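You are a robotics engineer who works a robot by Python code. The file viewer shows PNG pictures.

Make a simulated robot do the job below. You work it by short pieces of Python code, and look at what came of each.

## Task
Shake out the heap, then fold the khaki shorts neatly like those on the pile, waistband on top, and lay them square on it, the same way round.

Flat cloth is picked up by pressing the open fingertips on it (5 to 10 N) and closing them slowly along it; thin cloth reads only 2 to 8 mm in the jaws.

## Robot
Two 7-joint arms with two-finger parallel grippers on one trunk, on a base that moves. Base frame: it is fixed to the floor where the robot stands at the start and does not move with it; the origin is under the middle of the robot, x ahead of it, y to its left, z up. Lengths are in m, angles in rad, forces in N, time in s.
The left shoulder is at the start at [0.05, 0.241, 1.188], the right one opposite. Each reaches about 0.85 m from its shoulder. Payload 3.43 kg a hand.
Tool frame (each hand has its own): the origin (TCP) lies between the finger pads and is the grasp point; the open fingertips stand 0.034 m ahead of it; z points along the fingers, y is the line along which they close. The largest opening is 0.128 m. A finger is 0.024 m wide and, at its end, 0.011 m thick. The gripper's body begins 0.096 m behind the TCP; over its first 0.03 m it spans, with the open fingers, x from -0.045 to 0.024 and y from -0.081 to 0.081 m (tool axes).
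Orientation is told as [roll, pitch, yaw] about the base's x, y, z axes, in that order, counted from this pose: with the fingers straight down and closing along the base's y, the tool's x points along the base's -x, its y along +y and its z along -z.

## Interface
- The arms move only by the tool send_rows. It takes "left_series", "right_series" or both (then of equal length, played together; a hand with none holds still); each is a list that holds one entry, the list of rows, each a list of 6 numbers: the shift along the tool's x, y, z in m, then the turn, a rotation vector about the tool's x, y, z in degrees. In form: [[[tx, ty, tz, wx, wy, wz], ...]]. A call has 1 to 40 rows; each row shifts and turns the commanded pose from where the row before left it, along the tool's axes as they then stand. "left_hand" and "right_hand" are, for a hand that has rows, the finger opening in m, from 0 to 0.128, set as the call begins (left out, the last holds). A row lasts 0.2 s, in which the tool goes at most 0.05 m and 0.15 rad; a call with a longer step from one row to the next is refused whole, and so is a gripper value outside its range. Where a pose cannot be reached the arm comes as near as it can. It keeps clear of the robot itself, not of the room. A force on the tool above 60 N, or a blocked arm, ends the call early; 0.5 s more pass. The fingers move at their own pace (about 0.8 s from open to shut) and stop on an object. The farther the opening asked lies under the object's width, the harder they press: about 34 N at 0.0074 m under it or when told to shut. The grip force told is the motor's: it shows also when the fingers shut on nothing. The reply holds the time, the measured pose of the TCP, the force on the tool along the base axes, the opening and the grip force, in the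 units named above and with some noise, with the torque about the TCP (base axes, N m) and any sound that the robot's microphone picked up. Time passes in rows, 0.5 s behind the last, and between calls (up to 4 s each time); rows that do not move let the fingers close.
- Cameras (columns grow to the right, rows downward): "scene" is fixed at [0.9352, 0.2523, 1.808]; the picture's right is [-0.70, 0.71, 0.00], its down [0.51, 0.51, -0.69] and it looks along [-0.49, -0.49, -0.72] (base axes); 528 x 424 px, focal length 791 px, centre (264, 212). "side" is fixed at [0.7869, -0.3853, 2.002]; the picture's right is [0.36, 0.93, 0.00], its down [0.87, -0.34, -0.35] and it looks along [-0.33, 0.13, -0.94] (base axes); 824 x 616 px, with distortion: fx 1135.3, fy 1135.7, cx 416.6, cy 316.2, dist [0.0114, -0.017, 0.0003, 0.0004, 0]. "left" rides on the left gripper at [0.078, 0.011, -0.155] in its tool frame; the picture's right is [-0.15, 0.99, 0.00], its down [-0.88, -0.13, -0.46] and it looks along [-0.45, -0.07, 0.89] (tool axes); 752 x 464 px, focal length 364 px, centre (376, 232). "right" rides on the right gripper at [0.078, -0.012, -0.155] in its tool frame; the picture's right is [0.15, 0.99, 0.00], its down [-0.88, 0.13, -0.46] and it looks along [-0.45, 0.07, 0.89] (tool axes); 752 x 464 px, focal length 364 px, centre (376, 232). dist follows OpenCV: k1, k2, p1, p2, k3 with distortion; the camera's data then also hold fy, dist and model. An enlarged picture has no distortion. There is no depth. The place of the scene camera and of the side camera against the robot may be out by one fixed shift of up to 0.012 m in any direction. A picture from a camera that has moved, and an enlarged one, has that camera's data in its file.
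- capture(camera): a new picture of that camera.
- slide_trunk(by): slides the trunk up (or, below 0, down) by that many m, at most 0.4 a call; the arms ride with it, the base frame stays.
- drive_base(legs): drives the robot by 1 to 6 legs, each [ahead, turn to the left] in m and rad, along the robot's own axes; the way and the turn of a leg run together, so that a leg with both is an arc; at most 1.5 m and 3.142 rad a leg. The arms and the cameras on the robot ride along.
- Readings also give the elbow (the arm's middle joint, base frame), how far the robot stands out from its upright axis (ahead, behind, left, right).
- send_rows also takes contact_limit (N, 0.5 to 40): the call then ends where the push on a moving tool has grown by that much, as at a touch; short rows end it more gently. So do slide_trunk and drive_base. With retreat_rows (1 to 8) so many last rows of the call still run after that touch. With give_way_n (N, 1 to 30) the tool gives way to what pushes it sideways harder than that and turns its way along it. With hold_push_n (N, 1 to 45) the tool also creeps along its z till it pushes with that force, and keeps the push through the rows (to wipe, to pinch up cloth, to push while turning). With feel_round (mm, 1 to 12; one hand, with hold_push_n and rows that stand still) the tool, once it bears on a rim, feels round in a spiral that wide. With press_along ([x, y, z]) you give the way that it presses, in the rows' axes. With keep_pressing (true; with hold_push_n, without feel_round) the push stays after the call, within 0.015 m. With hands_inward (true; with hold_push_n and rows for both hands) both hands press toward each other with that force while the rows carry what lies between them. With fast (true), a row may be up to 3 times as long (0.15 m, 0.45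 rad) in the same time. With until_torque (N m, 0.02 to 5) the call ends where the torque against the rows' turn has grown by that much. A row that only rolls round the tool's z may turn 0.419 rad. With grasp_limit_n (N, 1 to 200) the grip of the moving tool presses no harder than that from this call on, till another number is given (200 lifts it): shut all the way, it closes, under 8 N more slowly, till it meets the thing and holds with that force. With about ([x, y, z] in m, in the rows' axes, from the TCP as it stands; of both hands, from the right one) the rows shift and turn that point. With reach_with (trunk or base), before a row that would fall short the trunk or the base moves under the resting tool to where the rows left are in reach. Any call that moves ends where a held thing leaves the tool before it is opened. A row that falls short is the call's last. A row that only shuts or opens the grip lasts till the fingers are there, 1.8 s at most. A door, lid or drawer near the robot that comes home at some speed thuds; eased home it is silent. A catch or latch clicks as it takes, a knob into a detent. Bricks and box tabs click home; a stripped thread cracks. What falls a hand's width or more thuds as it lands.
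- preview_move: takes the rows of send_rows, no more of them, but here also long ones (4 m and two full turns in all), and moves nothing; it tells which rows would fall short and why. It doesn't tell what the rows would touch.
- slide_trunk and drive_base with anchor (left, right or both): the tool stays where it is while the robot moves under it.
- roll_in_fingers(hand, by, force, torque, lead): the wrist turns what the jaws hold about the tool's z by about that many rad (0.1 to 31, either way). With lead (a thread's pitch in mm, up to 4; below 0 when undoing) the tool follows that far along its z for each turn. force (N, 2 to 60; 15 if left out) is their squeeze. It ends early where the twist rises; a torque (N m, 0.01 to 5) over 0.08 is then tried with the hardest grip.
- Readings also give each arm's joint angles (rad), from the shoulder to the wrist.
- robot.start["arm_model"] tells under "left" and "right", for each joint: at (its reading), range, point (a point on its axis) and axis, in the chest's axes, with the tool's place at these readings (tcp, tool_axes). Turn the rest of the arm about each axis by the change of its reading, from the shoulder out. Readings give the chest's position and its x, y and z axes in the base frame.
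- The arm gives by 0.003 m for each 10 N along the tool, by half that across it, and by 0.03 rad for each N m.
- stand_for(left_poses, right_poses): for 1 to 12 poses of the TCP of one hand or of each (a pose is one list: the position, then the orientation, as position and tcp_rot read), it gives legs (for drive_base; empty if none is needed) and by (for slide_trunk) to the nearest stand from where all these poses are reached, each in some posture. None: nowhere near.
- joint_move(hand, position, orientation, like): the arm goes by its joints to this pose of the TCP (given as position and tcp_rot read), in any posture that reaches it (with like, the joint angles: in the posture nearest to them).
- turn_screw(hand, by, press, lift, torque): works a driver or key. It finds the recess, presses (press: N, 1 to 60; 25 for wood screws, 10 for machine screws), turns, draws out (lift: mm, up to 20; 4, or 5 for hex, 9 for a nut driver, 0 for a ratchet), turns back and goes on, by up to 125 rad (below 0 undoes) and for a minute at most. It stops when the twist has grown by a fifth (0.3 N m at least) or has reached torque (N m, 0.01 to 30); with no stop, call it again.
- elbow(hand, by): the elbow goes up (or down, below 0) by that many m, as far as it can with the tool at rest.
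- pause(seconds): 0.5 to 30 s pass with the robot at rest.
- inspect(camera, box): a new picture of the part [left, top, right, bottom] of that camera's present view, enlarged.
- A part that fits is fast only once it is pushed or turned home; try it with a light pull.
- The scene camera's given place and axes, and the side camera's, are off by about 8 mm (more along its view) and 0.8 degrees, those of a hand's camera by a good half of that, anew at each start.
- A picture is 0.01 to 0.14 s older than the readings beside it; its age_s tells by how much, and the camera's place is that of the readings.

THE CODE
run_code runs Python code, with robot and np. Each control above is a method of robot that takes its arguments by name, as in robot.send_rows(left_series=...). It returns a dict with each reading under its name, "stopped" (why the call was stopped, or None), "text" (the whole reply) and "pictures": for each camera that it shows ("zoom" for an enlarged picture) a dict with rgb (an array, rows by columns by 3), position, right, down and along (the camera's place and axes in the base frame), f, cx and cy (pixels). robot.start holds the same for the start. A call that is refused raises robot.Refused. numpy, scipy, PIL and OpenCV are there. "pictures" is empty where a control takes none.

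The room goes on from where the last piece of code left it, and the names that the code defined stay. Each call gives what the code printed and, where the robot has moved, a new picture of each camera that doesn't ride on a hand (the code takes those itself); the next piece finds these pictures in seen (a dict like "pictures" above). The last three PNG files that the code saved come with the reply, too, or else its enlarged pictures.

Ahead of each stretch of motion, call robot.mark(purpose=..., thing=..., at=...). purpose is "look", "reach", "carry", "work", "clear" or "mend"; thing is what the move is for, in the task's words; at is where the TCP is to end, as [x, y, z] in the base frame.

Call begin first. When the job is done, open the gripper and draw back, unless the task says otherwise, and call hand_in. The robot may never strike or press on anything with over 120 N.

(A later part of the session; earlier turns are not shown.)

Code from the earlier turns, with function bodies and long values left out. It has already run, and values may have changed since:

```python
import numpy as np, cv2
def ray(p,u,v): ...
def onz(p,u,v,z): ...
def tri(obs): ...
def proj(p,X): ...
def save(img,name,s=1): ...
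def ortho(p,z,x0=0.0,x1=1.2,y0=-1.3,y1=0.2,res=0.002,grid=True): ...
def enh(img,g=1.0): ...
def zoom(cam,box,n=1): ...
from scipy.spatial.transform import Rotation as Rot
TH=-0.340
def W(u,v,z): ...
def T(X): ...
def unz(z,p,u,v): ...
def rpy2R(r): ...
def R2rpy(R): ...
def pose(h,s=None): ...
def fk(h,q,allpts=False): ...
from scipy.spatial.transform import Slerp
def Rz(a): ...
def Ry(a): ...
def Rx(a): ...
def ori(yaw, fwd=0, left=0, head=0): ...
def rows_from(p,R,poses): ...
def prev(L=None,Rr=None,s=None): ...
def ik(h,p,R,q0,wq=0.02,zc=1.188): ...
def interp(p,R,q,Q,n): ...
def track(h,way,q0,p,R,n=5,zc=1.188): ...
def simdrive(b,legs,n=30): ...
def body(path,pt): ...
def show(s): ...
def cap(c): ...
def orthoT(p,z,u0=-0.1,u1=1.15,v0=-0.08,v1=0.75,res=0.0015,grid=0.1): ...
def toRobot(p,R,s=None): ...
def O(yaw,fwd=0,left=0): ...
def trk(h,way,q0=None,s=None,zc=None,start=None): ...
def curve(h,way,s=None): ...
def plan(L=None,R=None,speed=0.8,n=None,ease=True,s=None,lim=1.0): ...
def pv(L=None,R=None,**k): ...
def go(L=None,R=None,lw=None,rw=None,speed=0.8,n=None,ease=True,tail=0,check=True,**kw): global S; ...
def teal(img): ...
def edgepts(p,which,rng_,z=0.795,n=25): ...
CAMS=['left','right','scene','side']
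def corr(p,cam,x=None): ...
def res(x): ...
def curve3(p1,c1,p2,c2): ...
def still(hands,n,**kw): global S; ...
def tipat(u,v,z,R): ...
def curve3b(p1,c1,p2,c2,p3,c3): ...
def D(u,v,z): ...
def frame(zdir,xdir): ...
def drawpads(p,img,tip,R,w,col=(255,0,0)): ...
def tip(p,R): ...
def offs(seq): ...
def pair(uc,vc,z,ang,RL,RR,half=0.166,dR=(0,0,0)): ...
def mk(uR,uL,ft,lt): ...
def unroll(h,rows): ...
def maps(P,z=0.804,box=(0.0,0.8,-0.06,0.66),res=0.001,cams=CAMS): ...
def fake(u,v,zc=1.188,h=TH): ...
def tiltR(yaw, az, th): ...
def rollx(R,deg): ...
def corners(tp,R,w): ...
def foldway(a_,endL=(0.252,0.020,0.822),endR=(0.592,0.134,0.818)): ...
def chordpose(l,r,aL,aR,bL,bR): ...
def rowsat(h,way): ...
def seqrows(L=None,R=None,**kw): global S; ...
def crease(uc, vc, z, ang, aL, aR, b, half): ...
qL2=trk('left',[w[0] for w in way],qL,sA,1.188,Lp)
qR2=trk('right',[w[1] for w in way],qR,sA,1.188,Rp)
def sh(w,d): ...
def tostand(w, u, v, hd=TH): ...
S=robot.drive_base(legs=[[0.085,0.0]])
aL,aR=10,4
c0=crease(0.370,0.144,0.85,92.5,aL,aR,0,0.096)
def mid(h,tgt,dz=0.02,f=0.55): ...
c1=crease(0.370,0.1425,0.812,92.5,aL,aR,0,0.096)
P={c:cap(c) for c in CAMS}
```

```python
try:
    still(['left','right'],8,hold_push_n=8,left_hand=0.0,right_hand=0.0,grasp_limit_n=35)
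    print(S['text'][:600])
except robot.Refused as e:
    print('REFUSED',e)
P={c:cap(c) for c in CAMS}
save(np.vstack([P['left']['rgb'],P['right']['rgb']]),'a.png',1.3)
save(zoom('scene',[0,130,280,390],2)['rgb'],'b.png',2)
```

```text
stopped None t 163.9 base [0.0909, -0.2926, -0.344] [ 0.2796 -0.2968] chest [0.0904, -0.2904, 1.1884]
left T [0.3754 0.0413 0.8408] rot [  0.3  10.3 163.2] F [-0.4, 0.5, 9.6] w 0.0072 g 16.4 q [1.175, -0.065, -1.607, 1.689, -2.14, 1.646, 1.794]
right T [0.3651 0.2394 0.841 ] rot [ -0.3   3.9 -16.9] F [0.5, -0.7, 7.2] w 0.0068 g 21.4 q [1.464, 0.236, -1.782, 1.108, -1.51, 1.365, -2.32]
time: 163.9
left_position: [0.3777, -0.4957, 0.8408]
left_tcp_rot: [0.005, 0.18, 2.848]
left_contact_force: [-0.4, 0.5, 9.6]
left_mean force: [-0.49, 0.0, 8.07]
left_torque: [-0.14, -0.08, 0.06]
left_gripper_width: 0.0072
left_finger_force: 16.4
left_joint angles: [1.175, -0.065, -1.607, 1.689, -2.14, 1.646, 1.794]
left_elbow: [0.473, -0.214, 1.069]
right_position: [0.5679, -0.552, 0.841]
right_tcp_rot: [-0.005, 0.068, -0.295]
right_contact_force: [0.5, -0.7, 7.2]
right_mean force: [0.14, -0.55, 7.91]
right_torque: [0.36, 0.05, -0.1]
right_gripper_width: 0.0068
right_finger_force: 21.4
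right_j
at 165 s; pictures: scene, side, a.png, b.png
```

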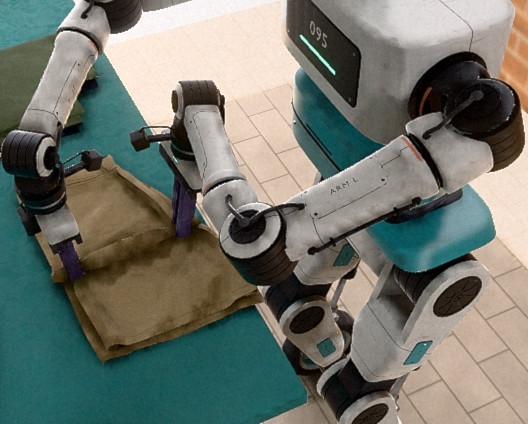

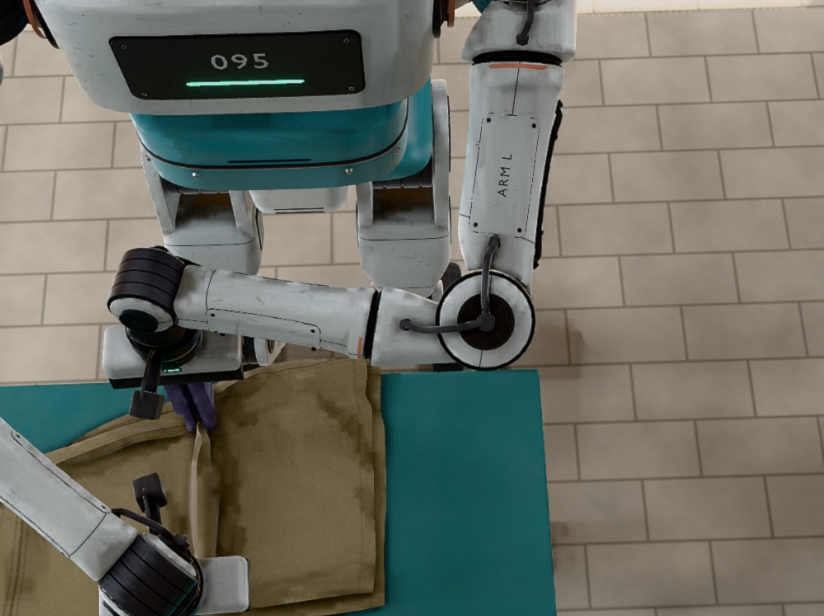

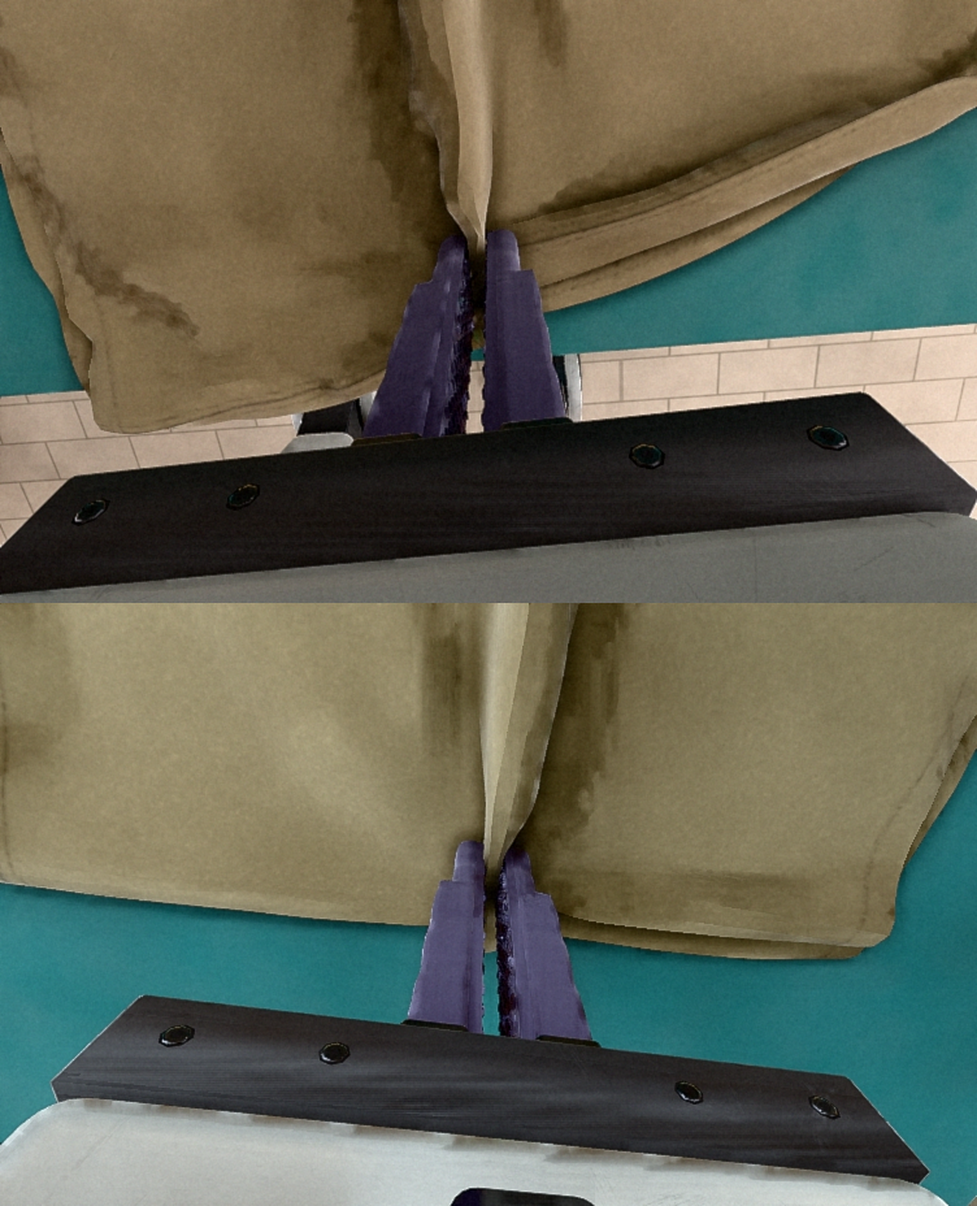

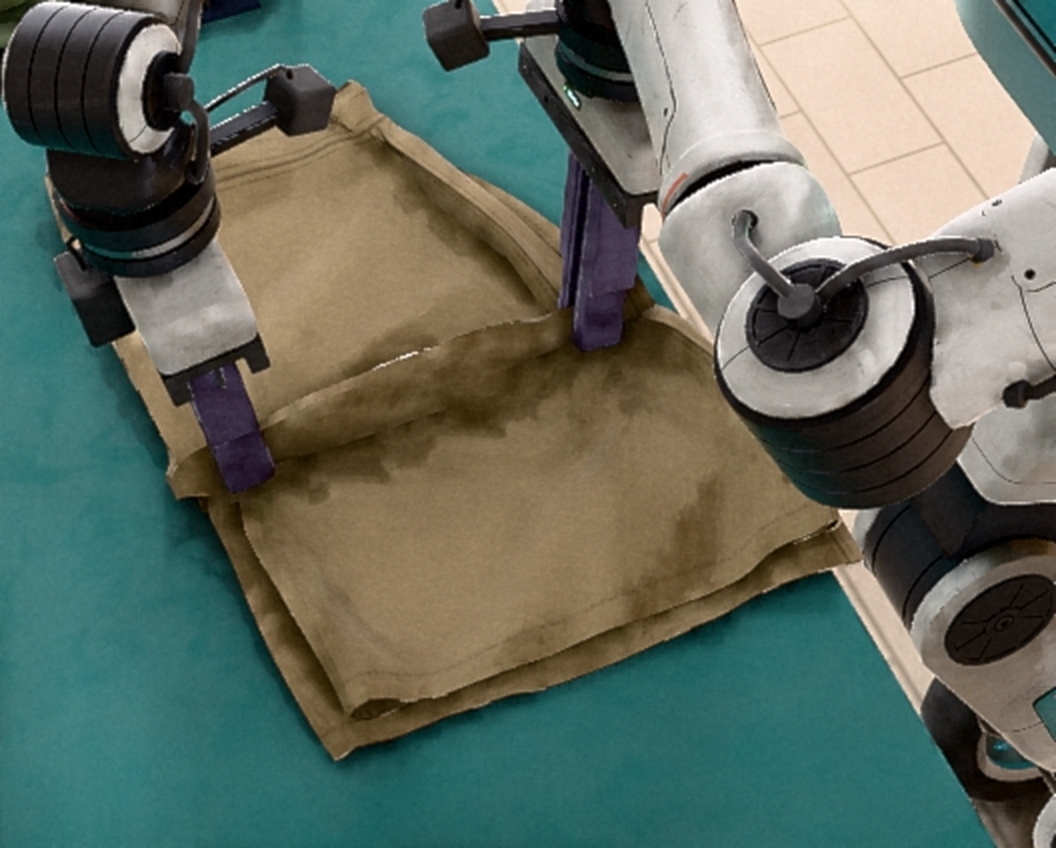

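```python
robot.mark(purpose='work',thing='khaki shorts, lifting at the crease so that they fold across',at=[float(x) for x in W(0.365,0.24,0.90)])
c2=crease(0.370,0.1415,0.865,92.5,aL,aR,0,0.096)
go(L=[c2[0]],R=[c2[1]],n=5)
P={c:cap(c) for c in CAMS}
save(np.vstack([P['left']['rgb'],P['right']['rgb']]),'a.png',1.3)
save(zoom('scene',[0,110,280,370],2)['rgb'],'b.png',2)
save(zoom('side',[0,300,420,616],2)['rgb'],'c.png',1.3)
```

```text
stopped None t 166.5 base [0.0909, -0.2926, -0.344] [ 0.2796 -0.2968] chest [0.0913, -0.2911, 1.1883]
left T [0.374  0.0406 0.8944] rot [ -0.2   9.7 163.1] F [0.6, -0.4, 0.1] w 0.0061 g 12.6 q [1.251, -0.075, -1.51, 1.738, -2.039, 1.751, 1.808]
right T [0.3665 0.2402 0.8943] rot [  0.    4.4 -16.9] F [0.0, -1.8, -1.5] w 0.0068 g 20.8 q [1.55, 0.265, -1.738, 1.161, -1.463, 1.456, -2.306]
at 167 s; pictures: scene, side, a.png, b.png, c.png
```

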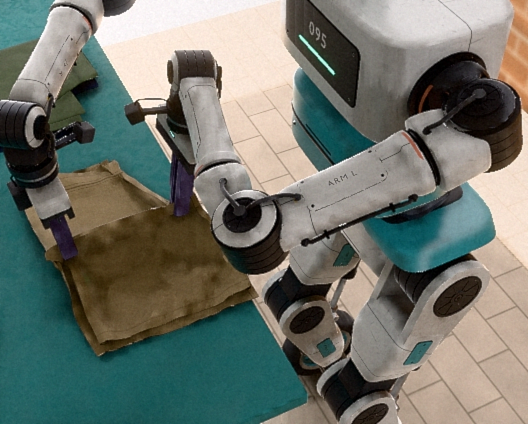

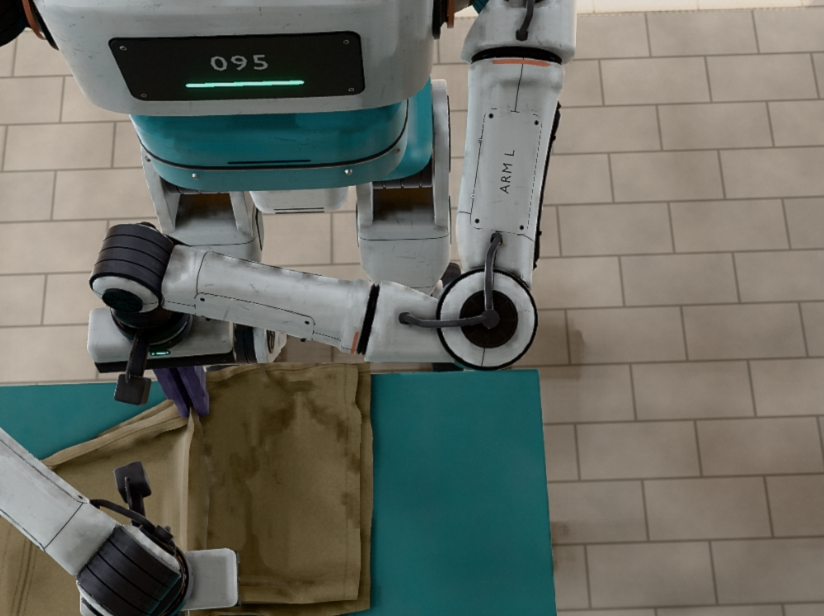

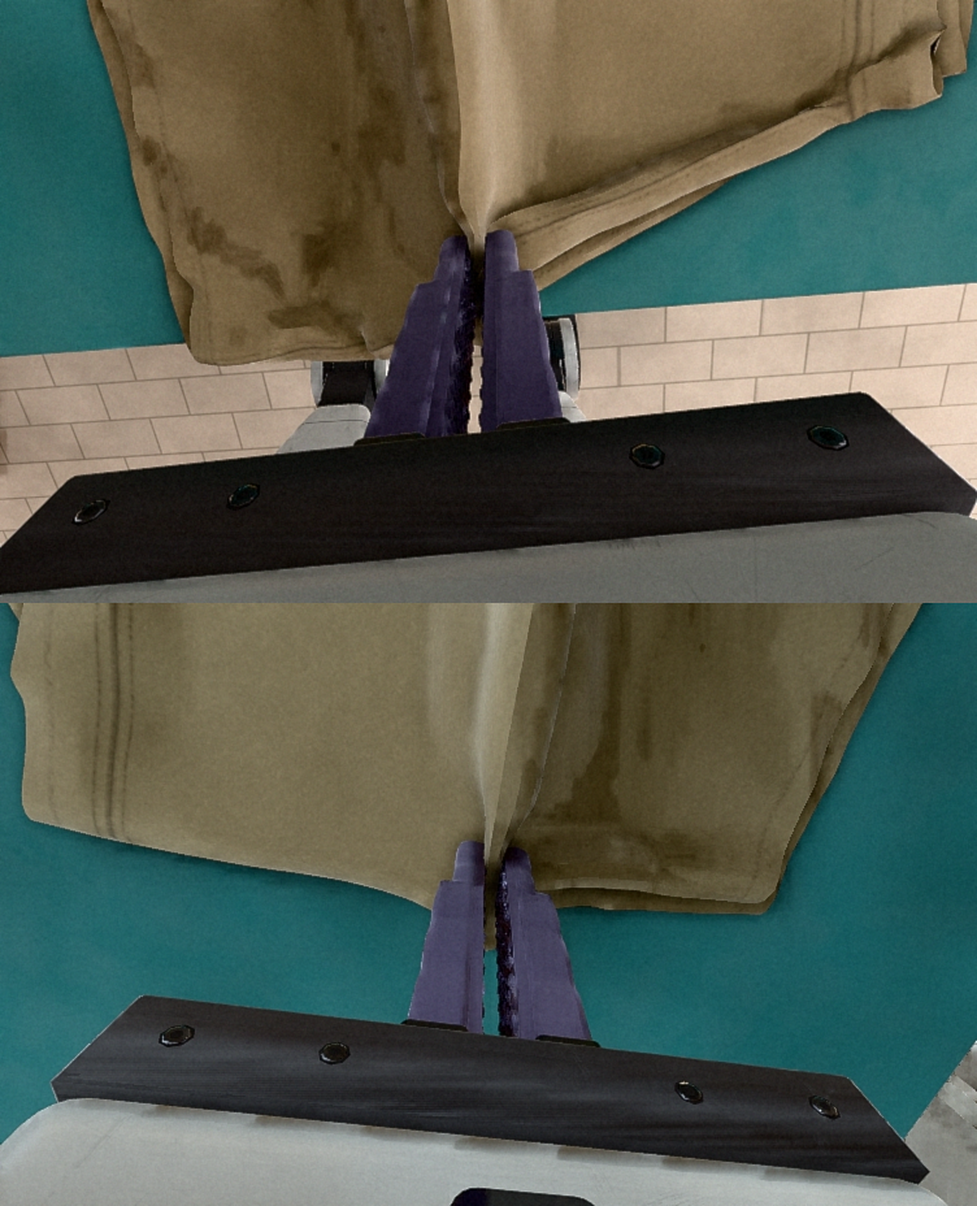

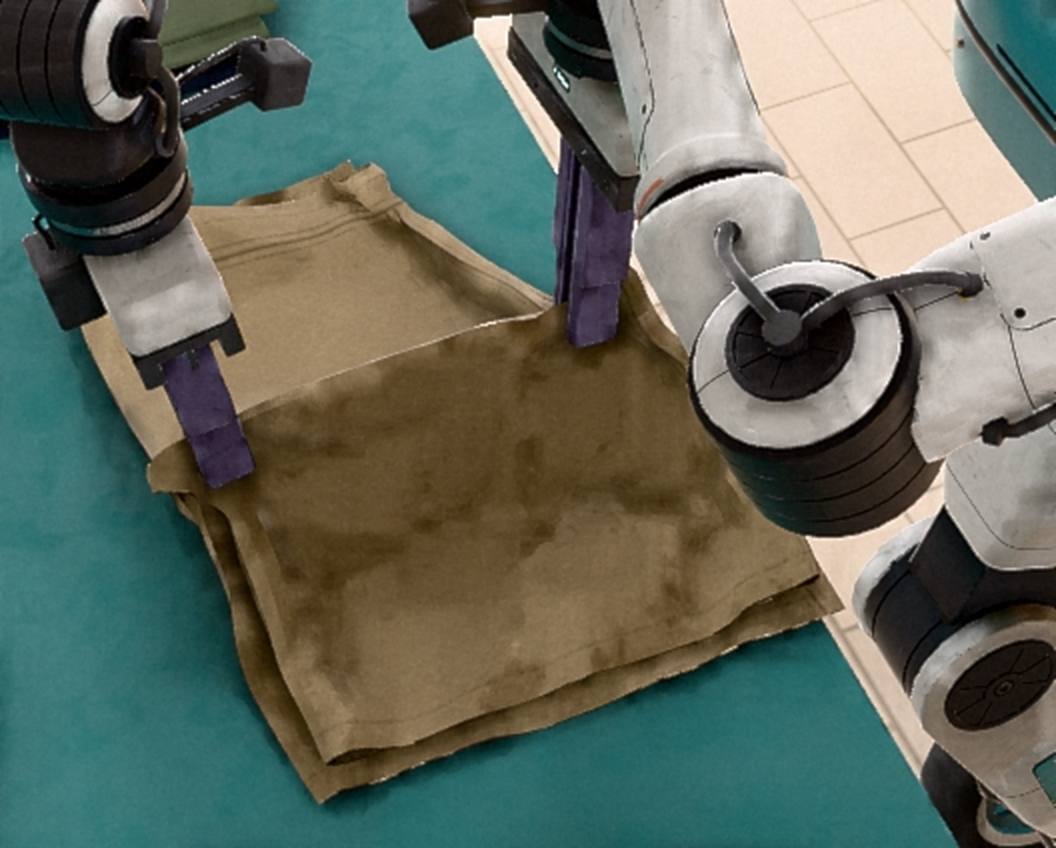

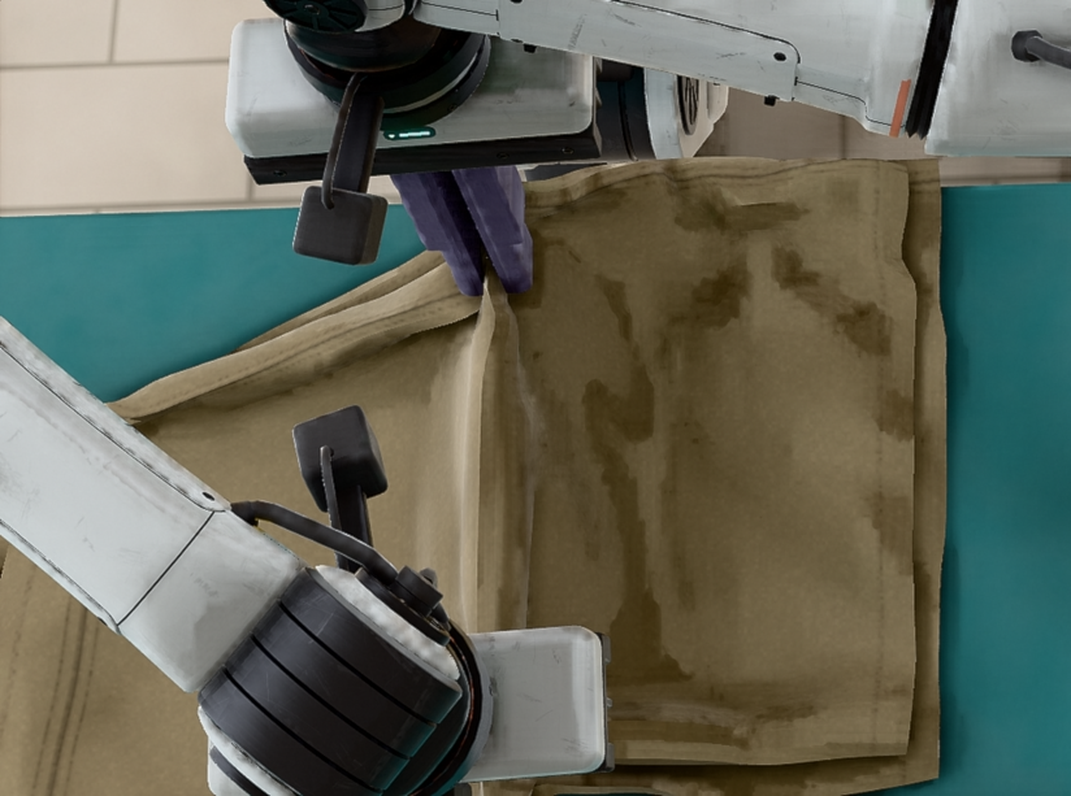

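```python
z1=zoom('left',[300,100,620,300],2);save(enh(z1['rgb']),'a.png',1.5)
z2=zoom('side',[100,360,260,480],3);save(enh(z2['rgb']),'b.png',1.2)
z3=zoom('scene',[25,205,125,300],3);save(enh(z3['rgb']),'c.png',2)
```

```text
at 167 s; pictures: a.png, b.png, c.png
```

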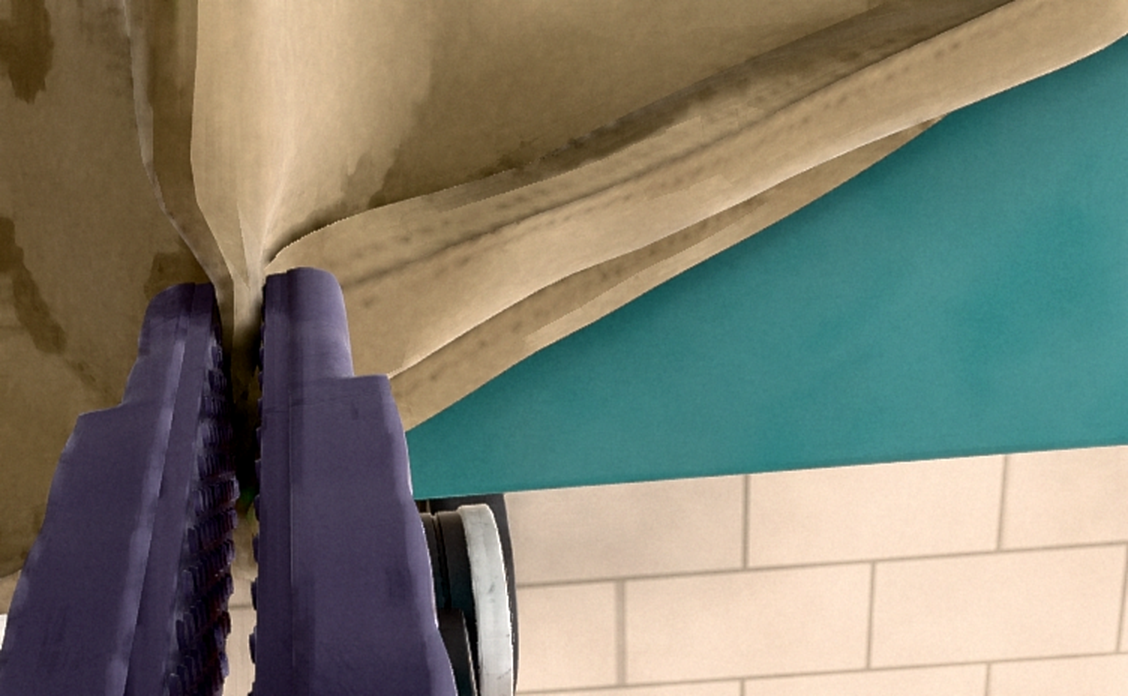

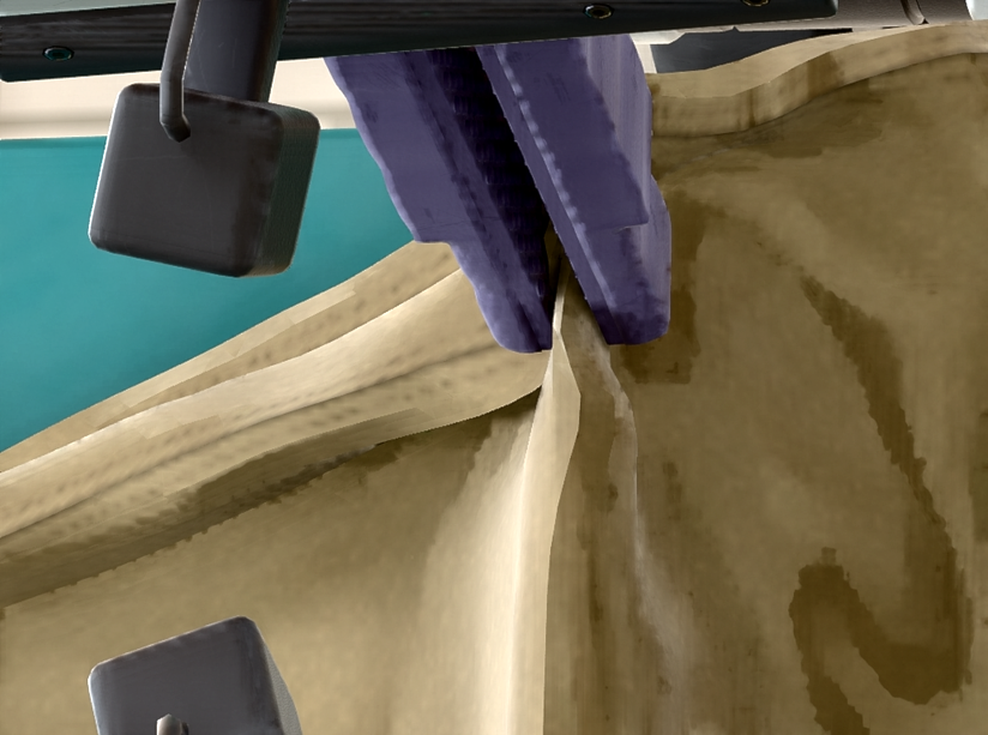

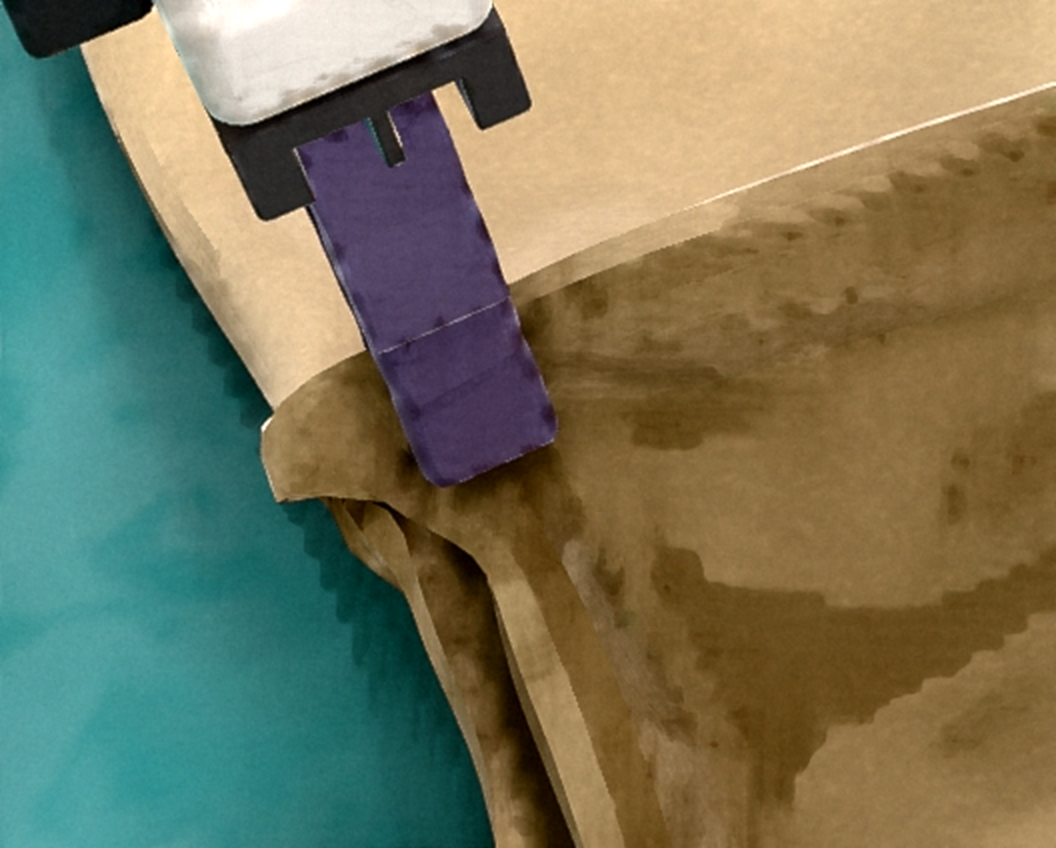

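```python
still(['left'],1,left_hand=0.0,grasp_limit_n=22)
way=[crease(0.366,0.143,0.95,92,aL,aR,0,0.096),crease(0.352,0.146,1.03,86,aL,aR,6,0.096),crease(0.33,0.15,1.085,68,aL,aR,16,0.096),crease(0.30,0.14,1.11,36,aL,aR,22,0.096),crease(0.28,0.11,1.115,0,aL,aR,22,0.096)]
pv(L=[w[0] for w in way],R=[w[1] for w in way],speed=0.6)
trk('left',[w[0] for w in way]);trk('right',[w[1] for w in way])
```

```text
stopped None t 168.2 base [0.0909, -0.2926, -0.344] [ 0.2796 -0.2968] chest [0.0913, -0.2911, 1.1883]
left T [0.3735 0.0406 0.8939] rot [ -0.3   9.8 163.2] F [0.4, -0.5, 0.6] w 0.0057 g 21.1 q [1.251, -0.075, -1.511, 1.74, -2.04, 1.751, 1.808]
right T [0.3664 0.24   0.8941] rot [  0.    4.4 -16.9] F [0.2, -1.8, -1.3] w 0.0068 g 21.7 q [1.55, 0.265, -1.738, 1.161, -1.463, 1.454, -2.306]
rows 24
every row is in reach
left [ 0.3385 -0.0901  0.9835] q [ 1.38 -0.09 -1.34  1.78 -1.88  1.9   1.82] err 0.000 0.00 elb [0.35 0.19 1.14] wr [ 0.3  -0.09  1.22]
left [ 0.3414 -0.069   1.0633] q [ 1.62 -0.1  -1.27  1.72 -1.64  1.99  1.71] err 0.000 0.00 elb [0.36 0.19 1.21] wr [ 0.3  -0.09  1.29]
left [ 0.3491 -0.0209  1.1172] q [ 1.87  0.01 -1.33  1.77 -1.45  1.99  1.36] err 0.000 0.00 elb [0.35 0.22 1.28] wr [ 0.29 -0.07  1.34]
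left [0.3667 0.0546 1.141 ] q [ 1.86  0.32 -1.23  2.07 -1.52  1.97  0.75] err 0.000 0.00 elb [0.34 0.32 1.28] wr [0.27 0.04 1.36]
left [0.394  0.1015 1.146 ] q [ 1.71  0.65 -1.06  2.15 -1.53  1.8  -0.1 ] err 0.000 0.00 elb [0.3  0.41 1.23] wr [0.31 0.14 1.36]
right [ 0.5386 -0.0824  0.9839] q [ 1.69  0.27 -1.67  1.17 -1.38  1.6  -2.28] err 0.000 0.00 elb [ 0.35 -0.3   1.22] wr [ 0.56 -0.08  1.22]
right [ 0.5412 -0.0822  1.0637] q [ 1.79  0.31 -1.58  1.14 -1.28  1.67 -2.22] err 0.000 0.00 elb [ 0.34 -0.32  1.25] wr [ 0.56 -0.11  1.3 ]
right [ 0.5351 -0.0953  1.1176] q [ 1.85  0.49 -1.51  1.32 -1.22  1.57 -1.89] err 0.000 0.00 elb [ 0.32 -0.37  1.27] wr [ 0.53 -0.16  1.34]
right [ 0.4849 -0.1071  1.1414] q [ 1.97  0.7  -1.53  1.77 -1.32  1.42 -1.1 ] err 0.000 0.00 elb [ 0.28 -0.43  1.29] wr [ 0.42 -0.17  1.36]
right [ 0.3947 -0.0987  1.1464] q [ 2.17  0.65 -1.57  2.11 -1.35  1.52 -0.11] err 0.000 0.00 elb [ 0.26 -0.41  1.34] wr [ 0.31 -0.12  1.36]
at 168 s; pictures: scene, side
```

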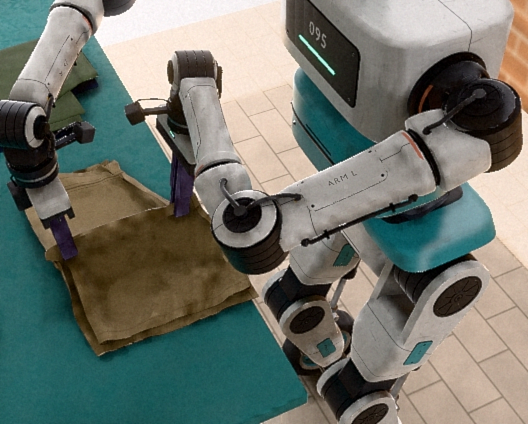

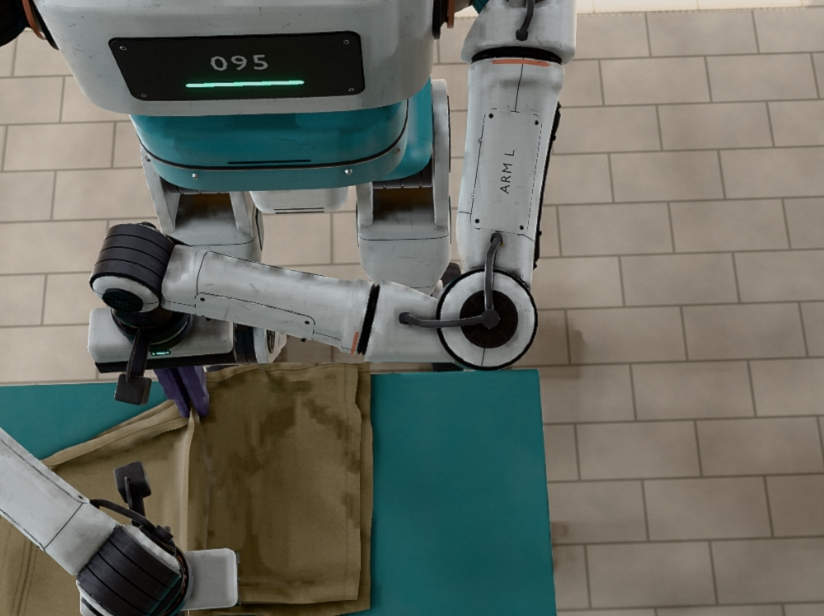

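```python
way=[crease(0.366,0.143,0.95,92,aL,aR,0,0.096),crease(0.352,0.146,1.03,86,aL,aR,6,0.096),crease(0.33,0.145,1.085,68,aL,aR,15,0.096),crease(0.30,0.115,1.11,36,aL,aR,20,0.096),crease(0.28,0.06,1.115,0,aL,aR,16,0.096)]
robot.mark(purpose='carry',thing='khaki shorts, hanging folded from the crease, to the pile',at=[float(x) for x in way[-1][1][0]])
go(L=[w[0] for w in way],R=[w[1] for w in way],speed=0.6)
P={c:cap(c) for c in CAMS}
save(np.vstack([P['left']['rgb'],P['right']['rgb']]),'a.png',1.3)
save(enh(zoom('scene',[60,100,360,380],2)['rgb']),'b.png',2)
```

```text
stopped None t 173.3 base [0.0909, -0.2926, -0.344] [ 0.2796 -0.2968] chest [0.0913, -0.291, 1.1879]
left T [0.179  0.0509 1.1469] rot [-16.5   9.6  67.5] F [-0.8, -1.7, 0.4] w 0.0057 g 20.4 q [1.915, 0.705, -1.223, 2.204, -1.293, 1.677, -0.024]
right T [0.3783 0.0508 1.1471] rot [  16.     3.9 -108.8] F [0.2, -0.6, -0.5] w 0.0068 g 21.2 q [2.224, 0.653, -1.552, 2.159, -1.183, 1.539, -0.052]
at 176 s; pictures: scene, side, a.png, b.png
```

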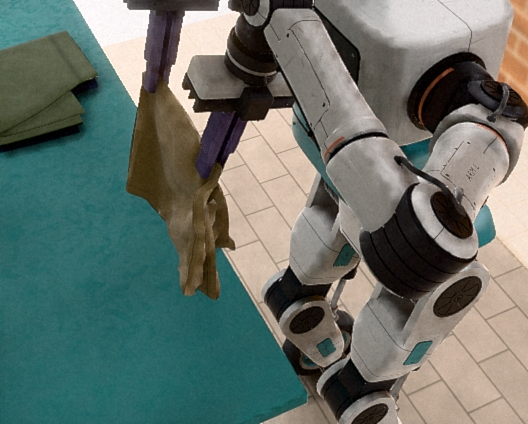

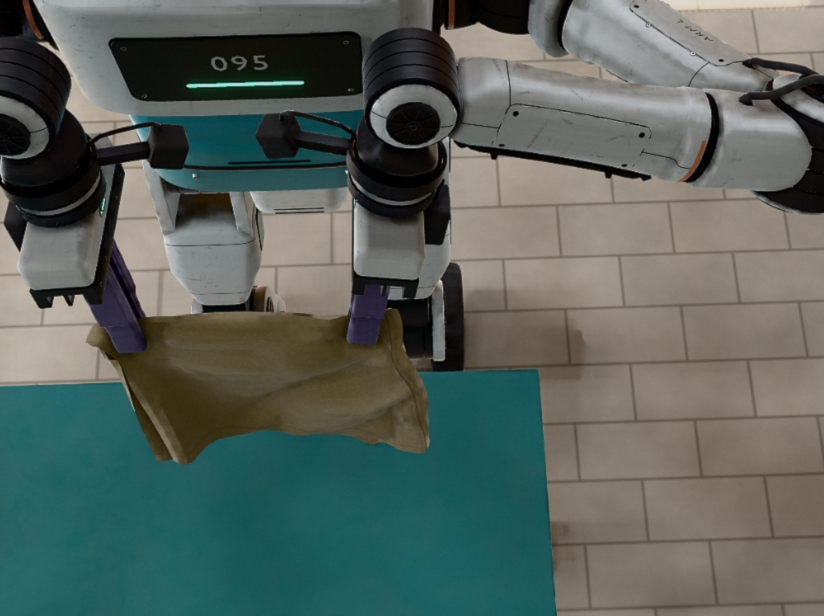

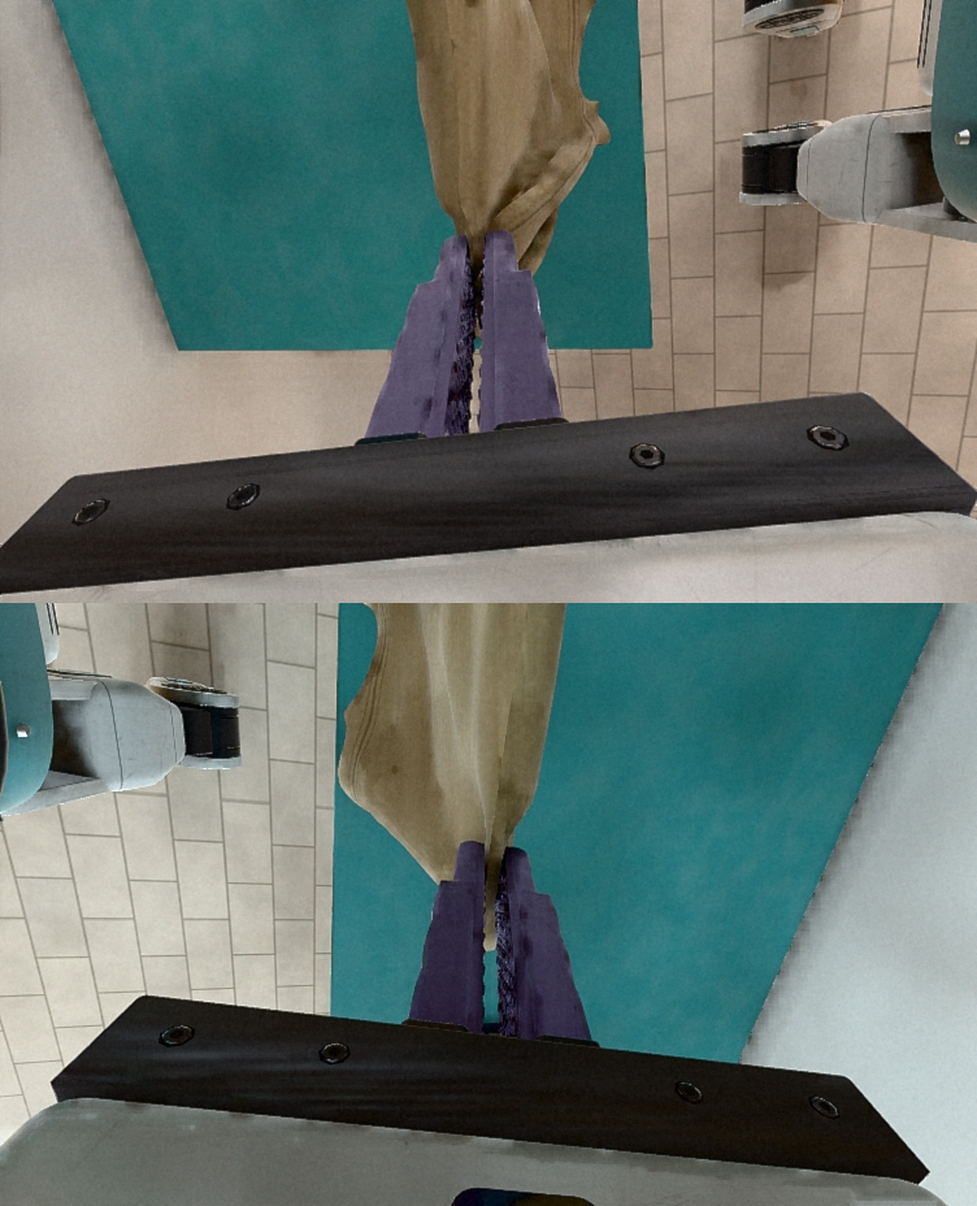

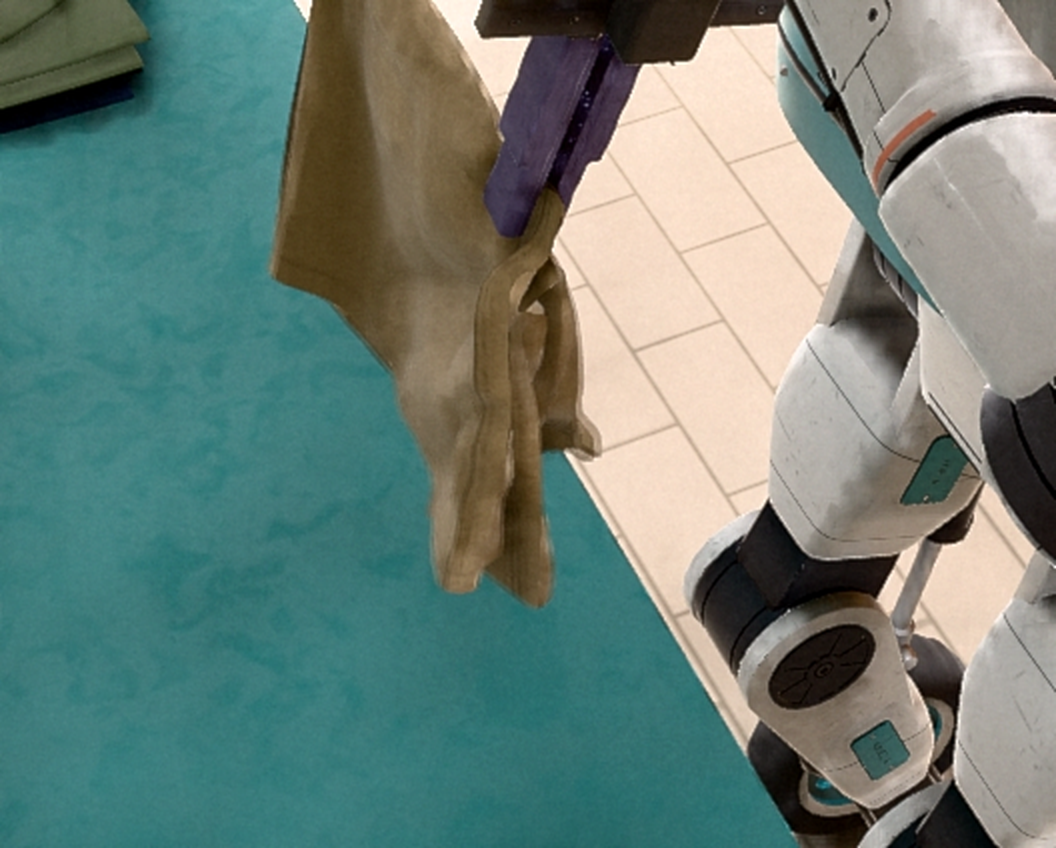

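```python
zp=zoom('scene',[0,20,150,160],4)
save(orthoT(corr(zp,'scene'),0.826,0.68,1.1,-0.02,0.32,0.0004,0.05),'a.png')
zz=zoom('scene',[60,0,360,200],2);save(zz['rgb'],'b.png',1.6)
pc=corr(P['scene'],'scene')
for px in ((100,0),(200,0),(300,0),(130,40),(220,15)): print(px,T(onz(pc,px,0.0)))
print(S['stands out'])
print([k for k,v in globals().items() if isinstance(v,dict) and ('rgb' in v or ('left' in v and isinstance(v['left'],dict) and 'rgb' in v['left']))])
```

```text
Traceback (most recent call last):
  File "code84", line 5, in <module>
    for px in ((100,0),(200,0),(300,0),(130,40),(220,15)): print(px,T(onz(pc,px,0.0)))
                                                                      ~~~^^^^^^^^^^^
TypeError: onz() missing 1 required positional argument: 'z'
at 176 s; pictures: a.png, b.png
```

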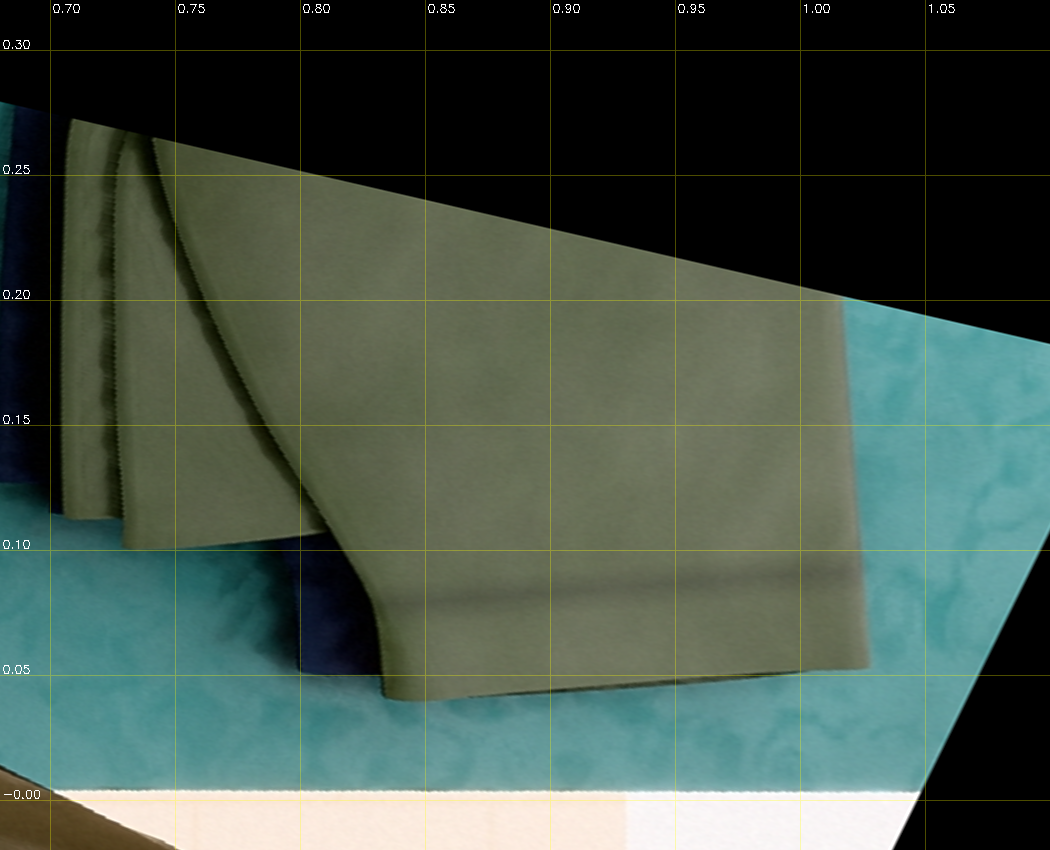

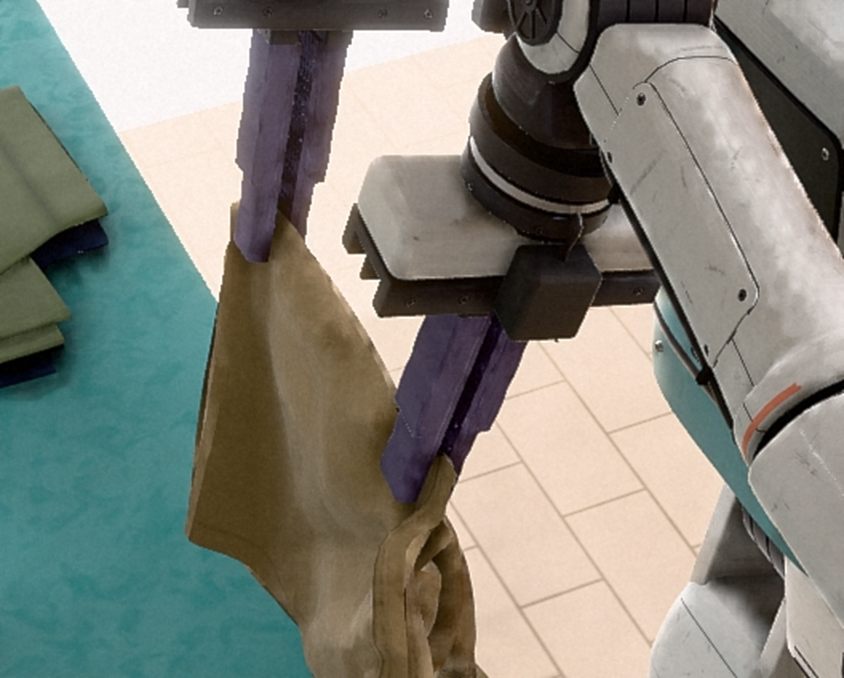

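```python
for px in ((128,39),(215,16),(240,10)): print(px,T(onz(pc,*px,0.0)))
print(S['stands out'])
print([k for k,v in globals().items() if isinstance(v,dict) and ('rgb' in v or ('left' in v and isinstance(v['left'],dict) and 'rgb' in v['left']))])
save(np.vstack([robot.start['pictures'][c]['rgb'] for c in ('left','right')]),'a.png',1.2) if 'left' in robot.start['pictures'] else None
```

```text
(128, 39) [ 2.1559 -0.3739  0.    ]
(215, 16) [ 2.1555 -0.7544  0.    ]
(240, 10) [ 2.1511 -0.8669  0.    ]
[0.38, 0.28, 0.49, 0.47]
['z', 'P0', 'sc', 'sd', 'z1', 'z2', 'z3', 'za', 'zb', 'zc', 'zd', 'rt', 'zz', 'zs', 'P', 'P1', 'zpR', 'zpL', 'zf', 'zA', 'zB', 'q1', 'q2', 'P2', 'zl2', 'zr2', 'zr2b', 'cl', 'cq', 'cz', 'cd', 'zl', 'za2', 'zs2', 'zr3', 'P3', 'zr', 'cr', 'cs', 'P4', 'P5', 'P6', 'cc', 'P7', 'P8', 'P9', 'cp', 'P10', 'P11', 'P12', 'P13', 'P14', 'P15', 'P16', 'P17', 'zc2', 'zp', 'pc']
at 176 s; pictures: a.png
```

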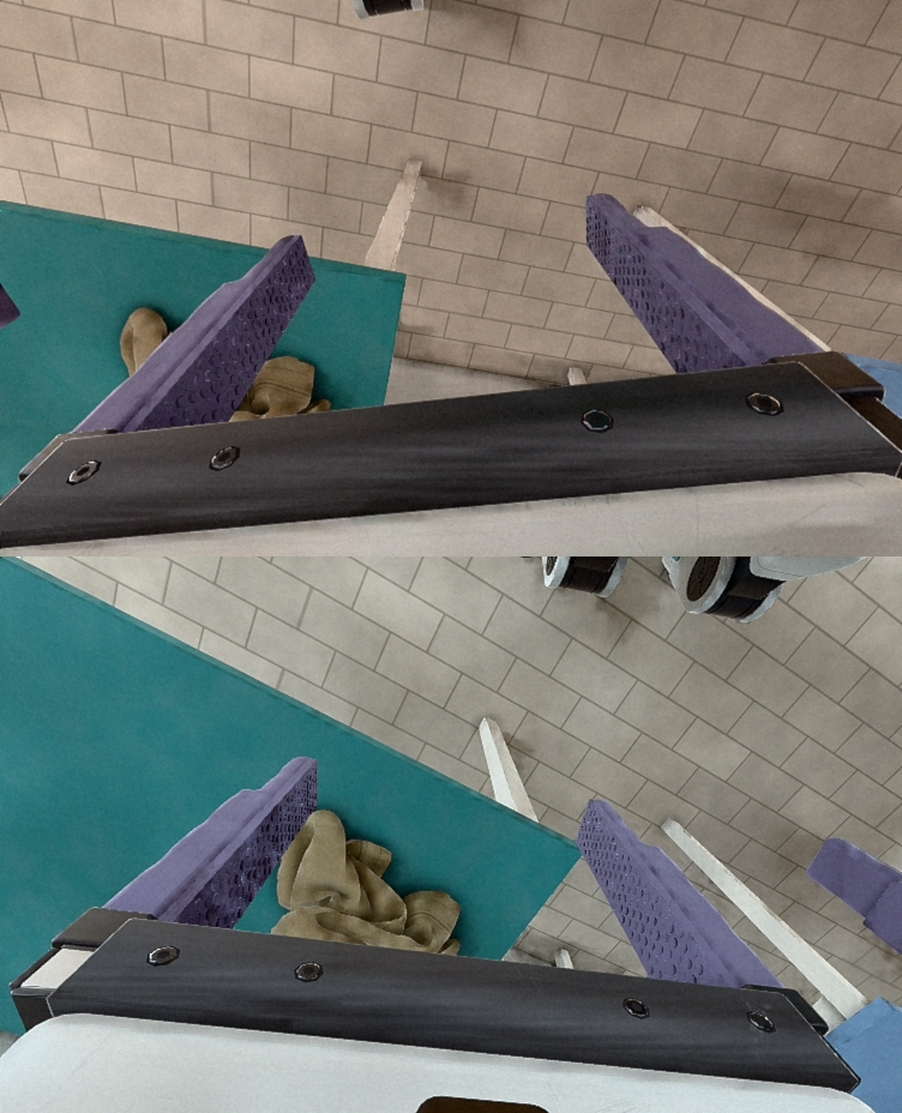

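```python
x,y,h=S['robot x, y, heading']
tg=W(0.915,-0.29,0);hd=TH+np.radians(4)
d=tg[:2]-[x,y];a=np.arctan2(d[1],d[0])
legs=[[0,float(a-h)],[float(np.linalg.norm(d)),0],[0,float(hd-a)]];print(legs)
robot.mark(purpose='carry',thing='khaki shorts, to the pile',at=[float(x) for x in W(0.99,0.06,1.147)])
S=robot.drive_base(legs=legs);show(S)
P={c:cap(c) for c in CAMS}
save(np.vstack([P['left']['rgb'],P['right']['rgb']]),'a.png',1.3)
save(maps(P,0.826,(0.6,1.3,-0.1,0.42),0.001,cams=['left','right']),'b.png')
```

```text
[[0, -1.5560164390643654], [0.635435468319261, 0], [0, 1.6298296091441384]]
stopped None t 187.4 base [-0.1141, -0.8944, -0.277] [ 0.9153 -0.2894] chest [-0.114, -0.8956, 1.1879]
left T [0.7935 0.0517 1.147 ] rot [-16.4   9.6  71.5] F [-0.5, -0.7, -1.0] w 0.0053 g 20.4 q [1.913, 0.705, -1.223, 2.201, -1.293, 1.677, -0.024]
right T [0.9928 0.0648 1.1477] rot [  16.2    4.  -104.7] F [0.1, -0.5, -0.5] w 0.0065 g 20.9 q [2.224, 0.654, -1.548, 2.159, -1.185, 1.539, -0.054]
at 188 s; pictures: scene, side, a.png, b.png
```

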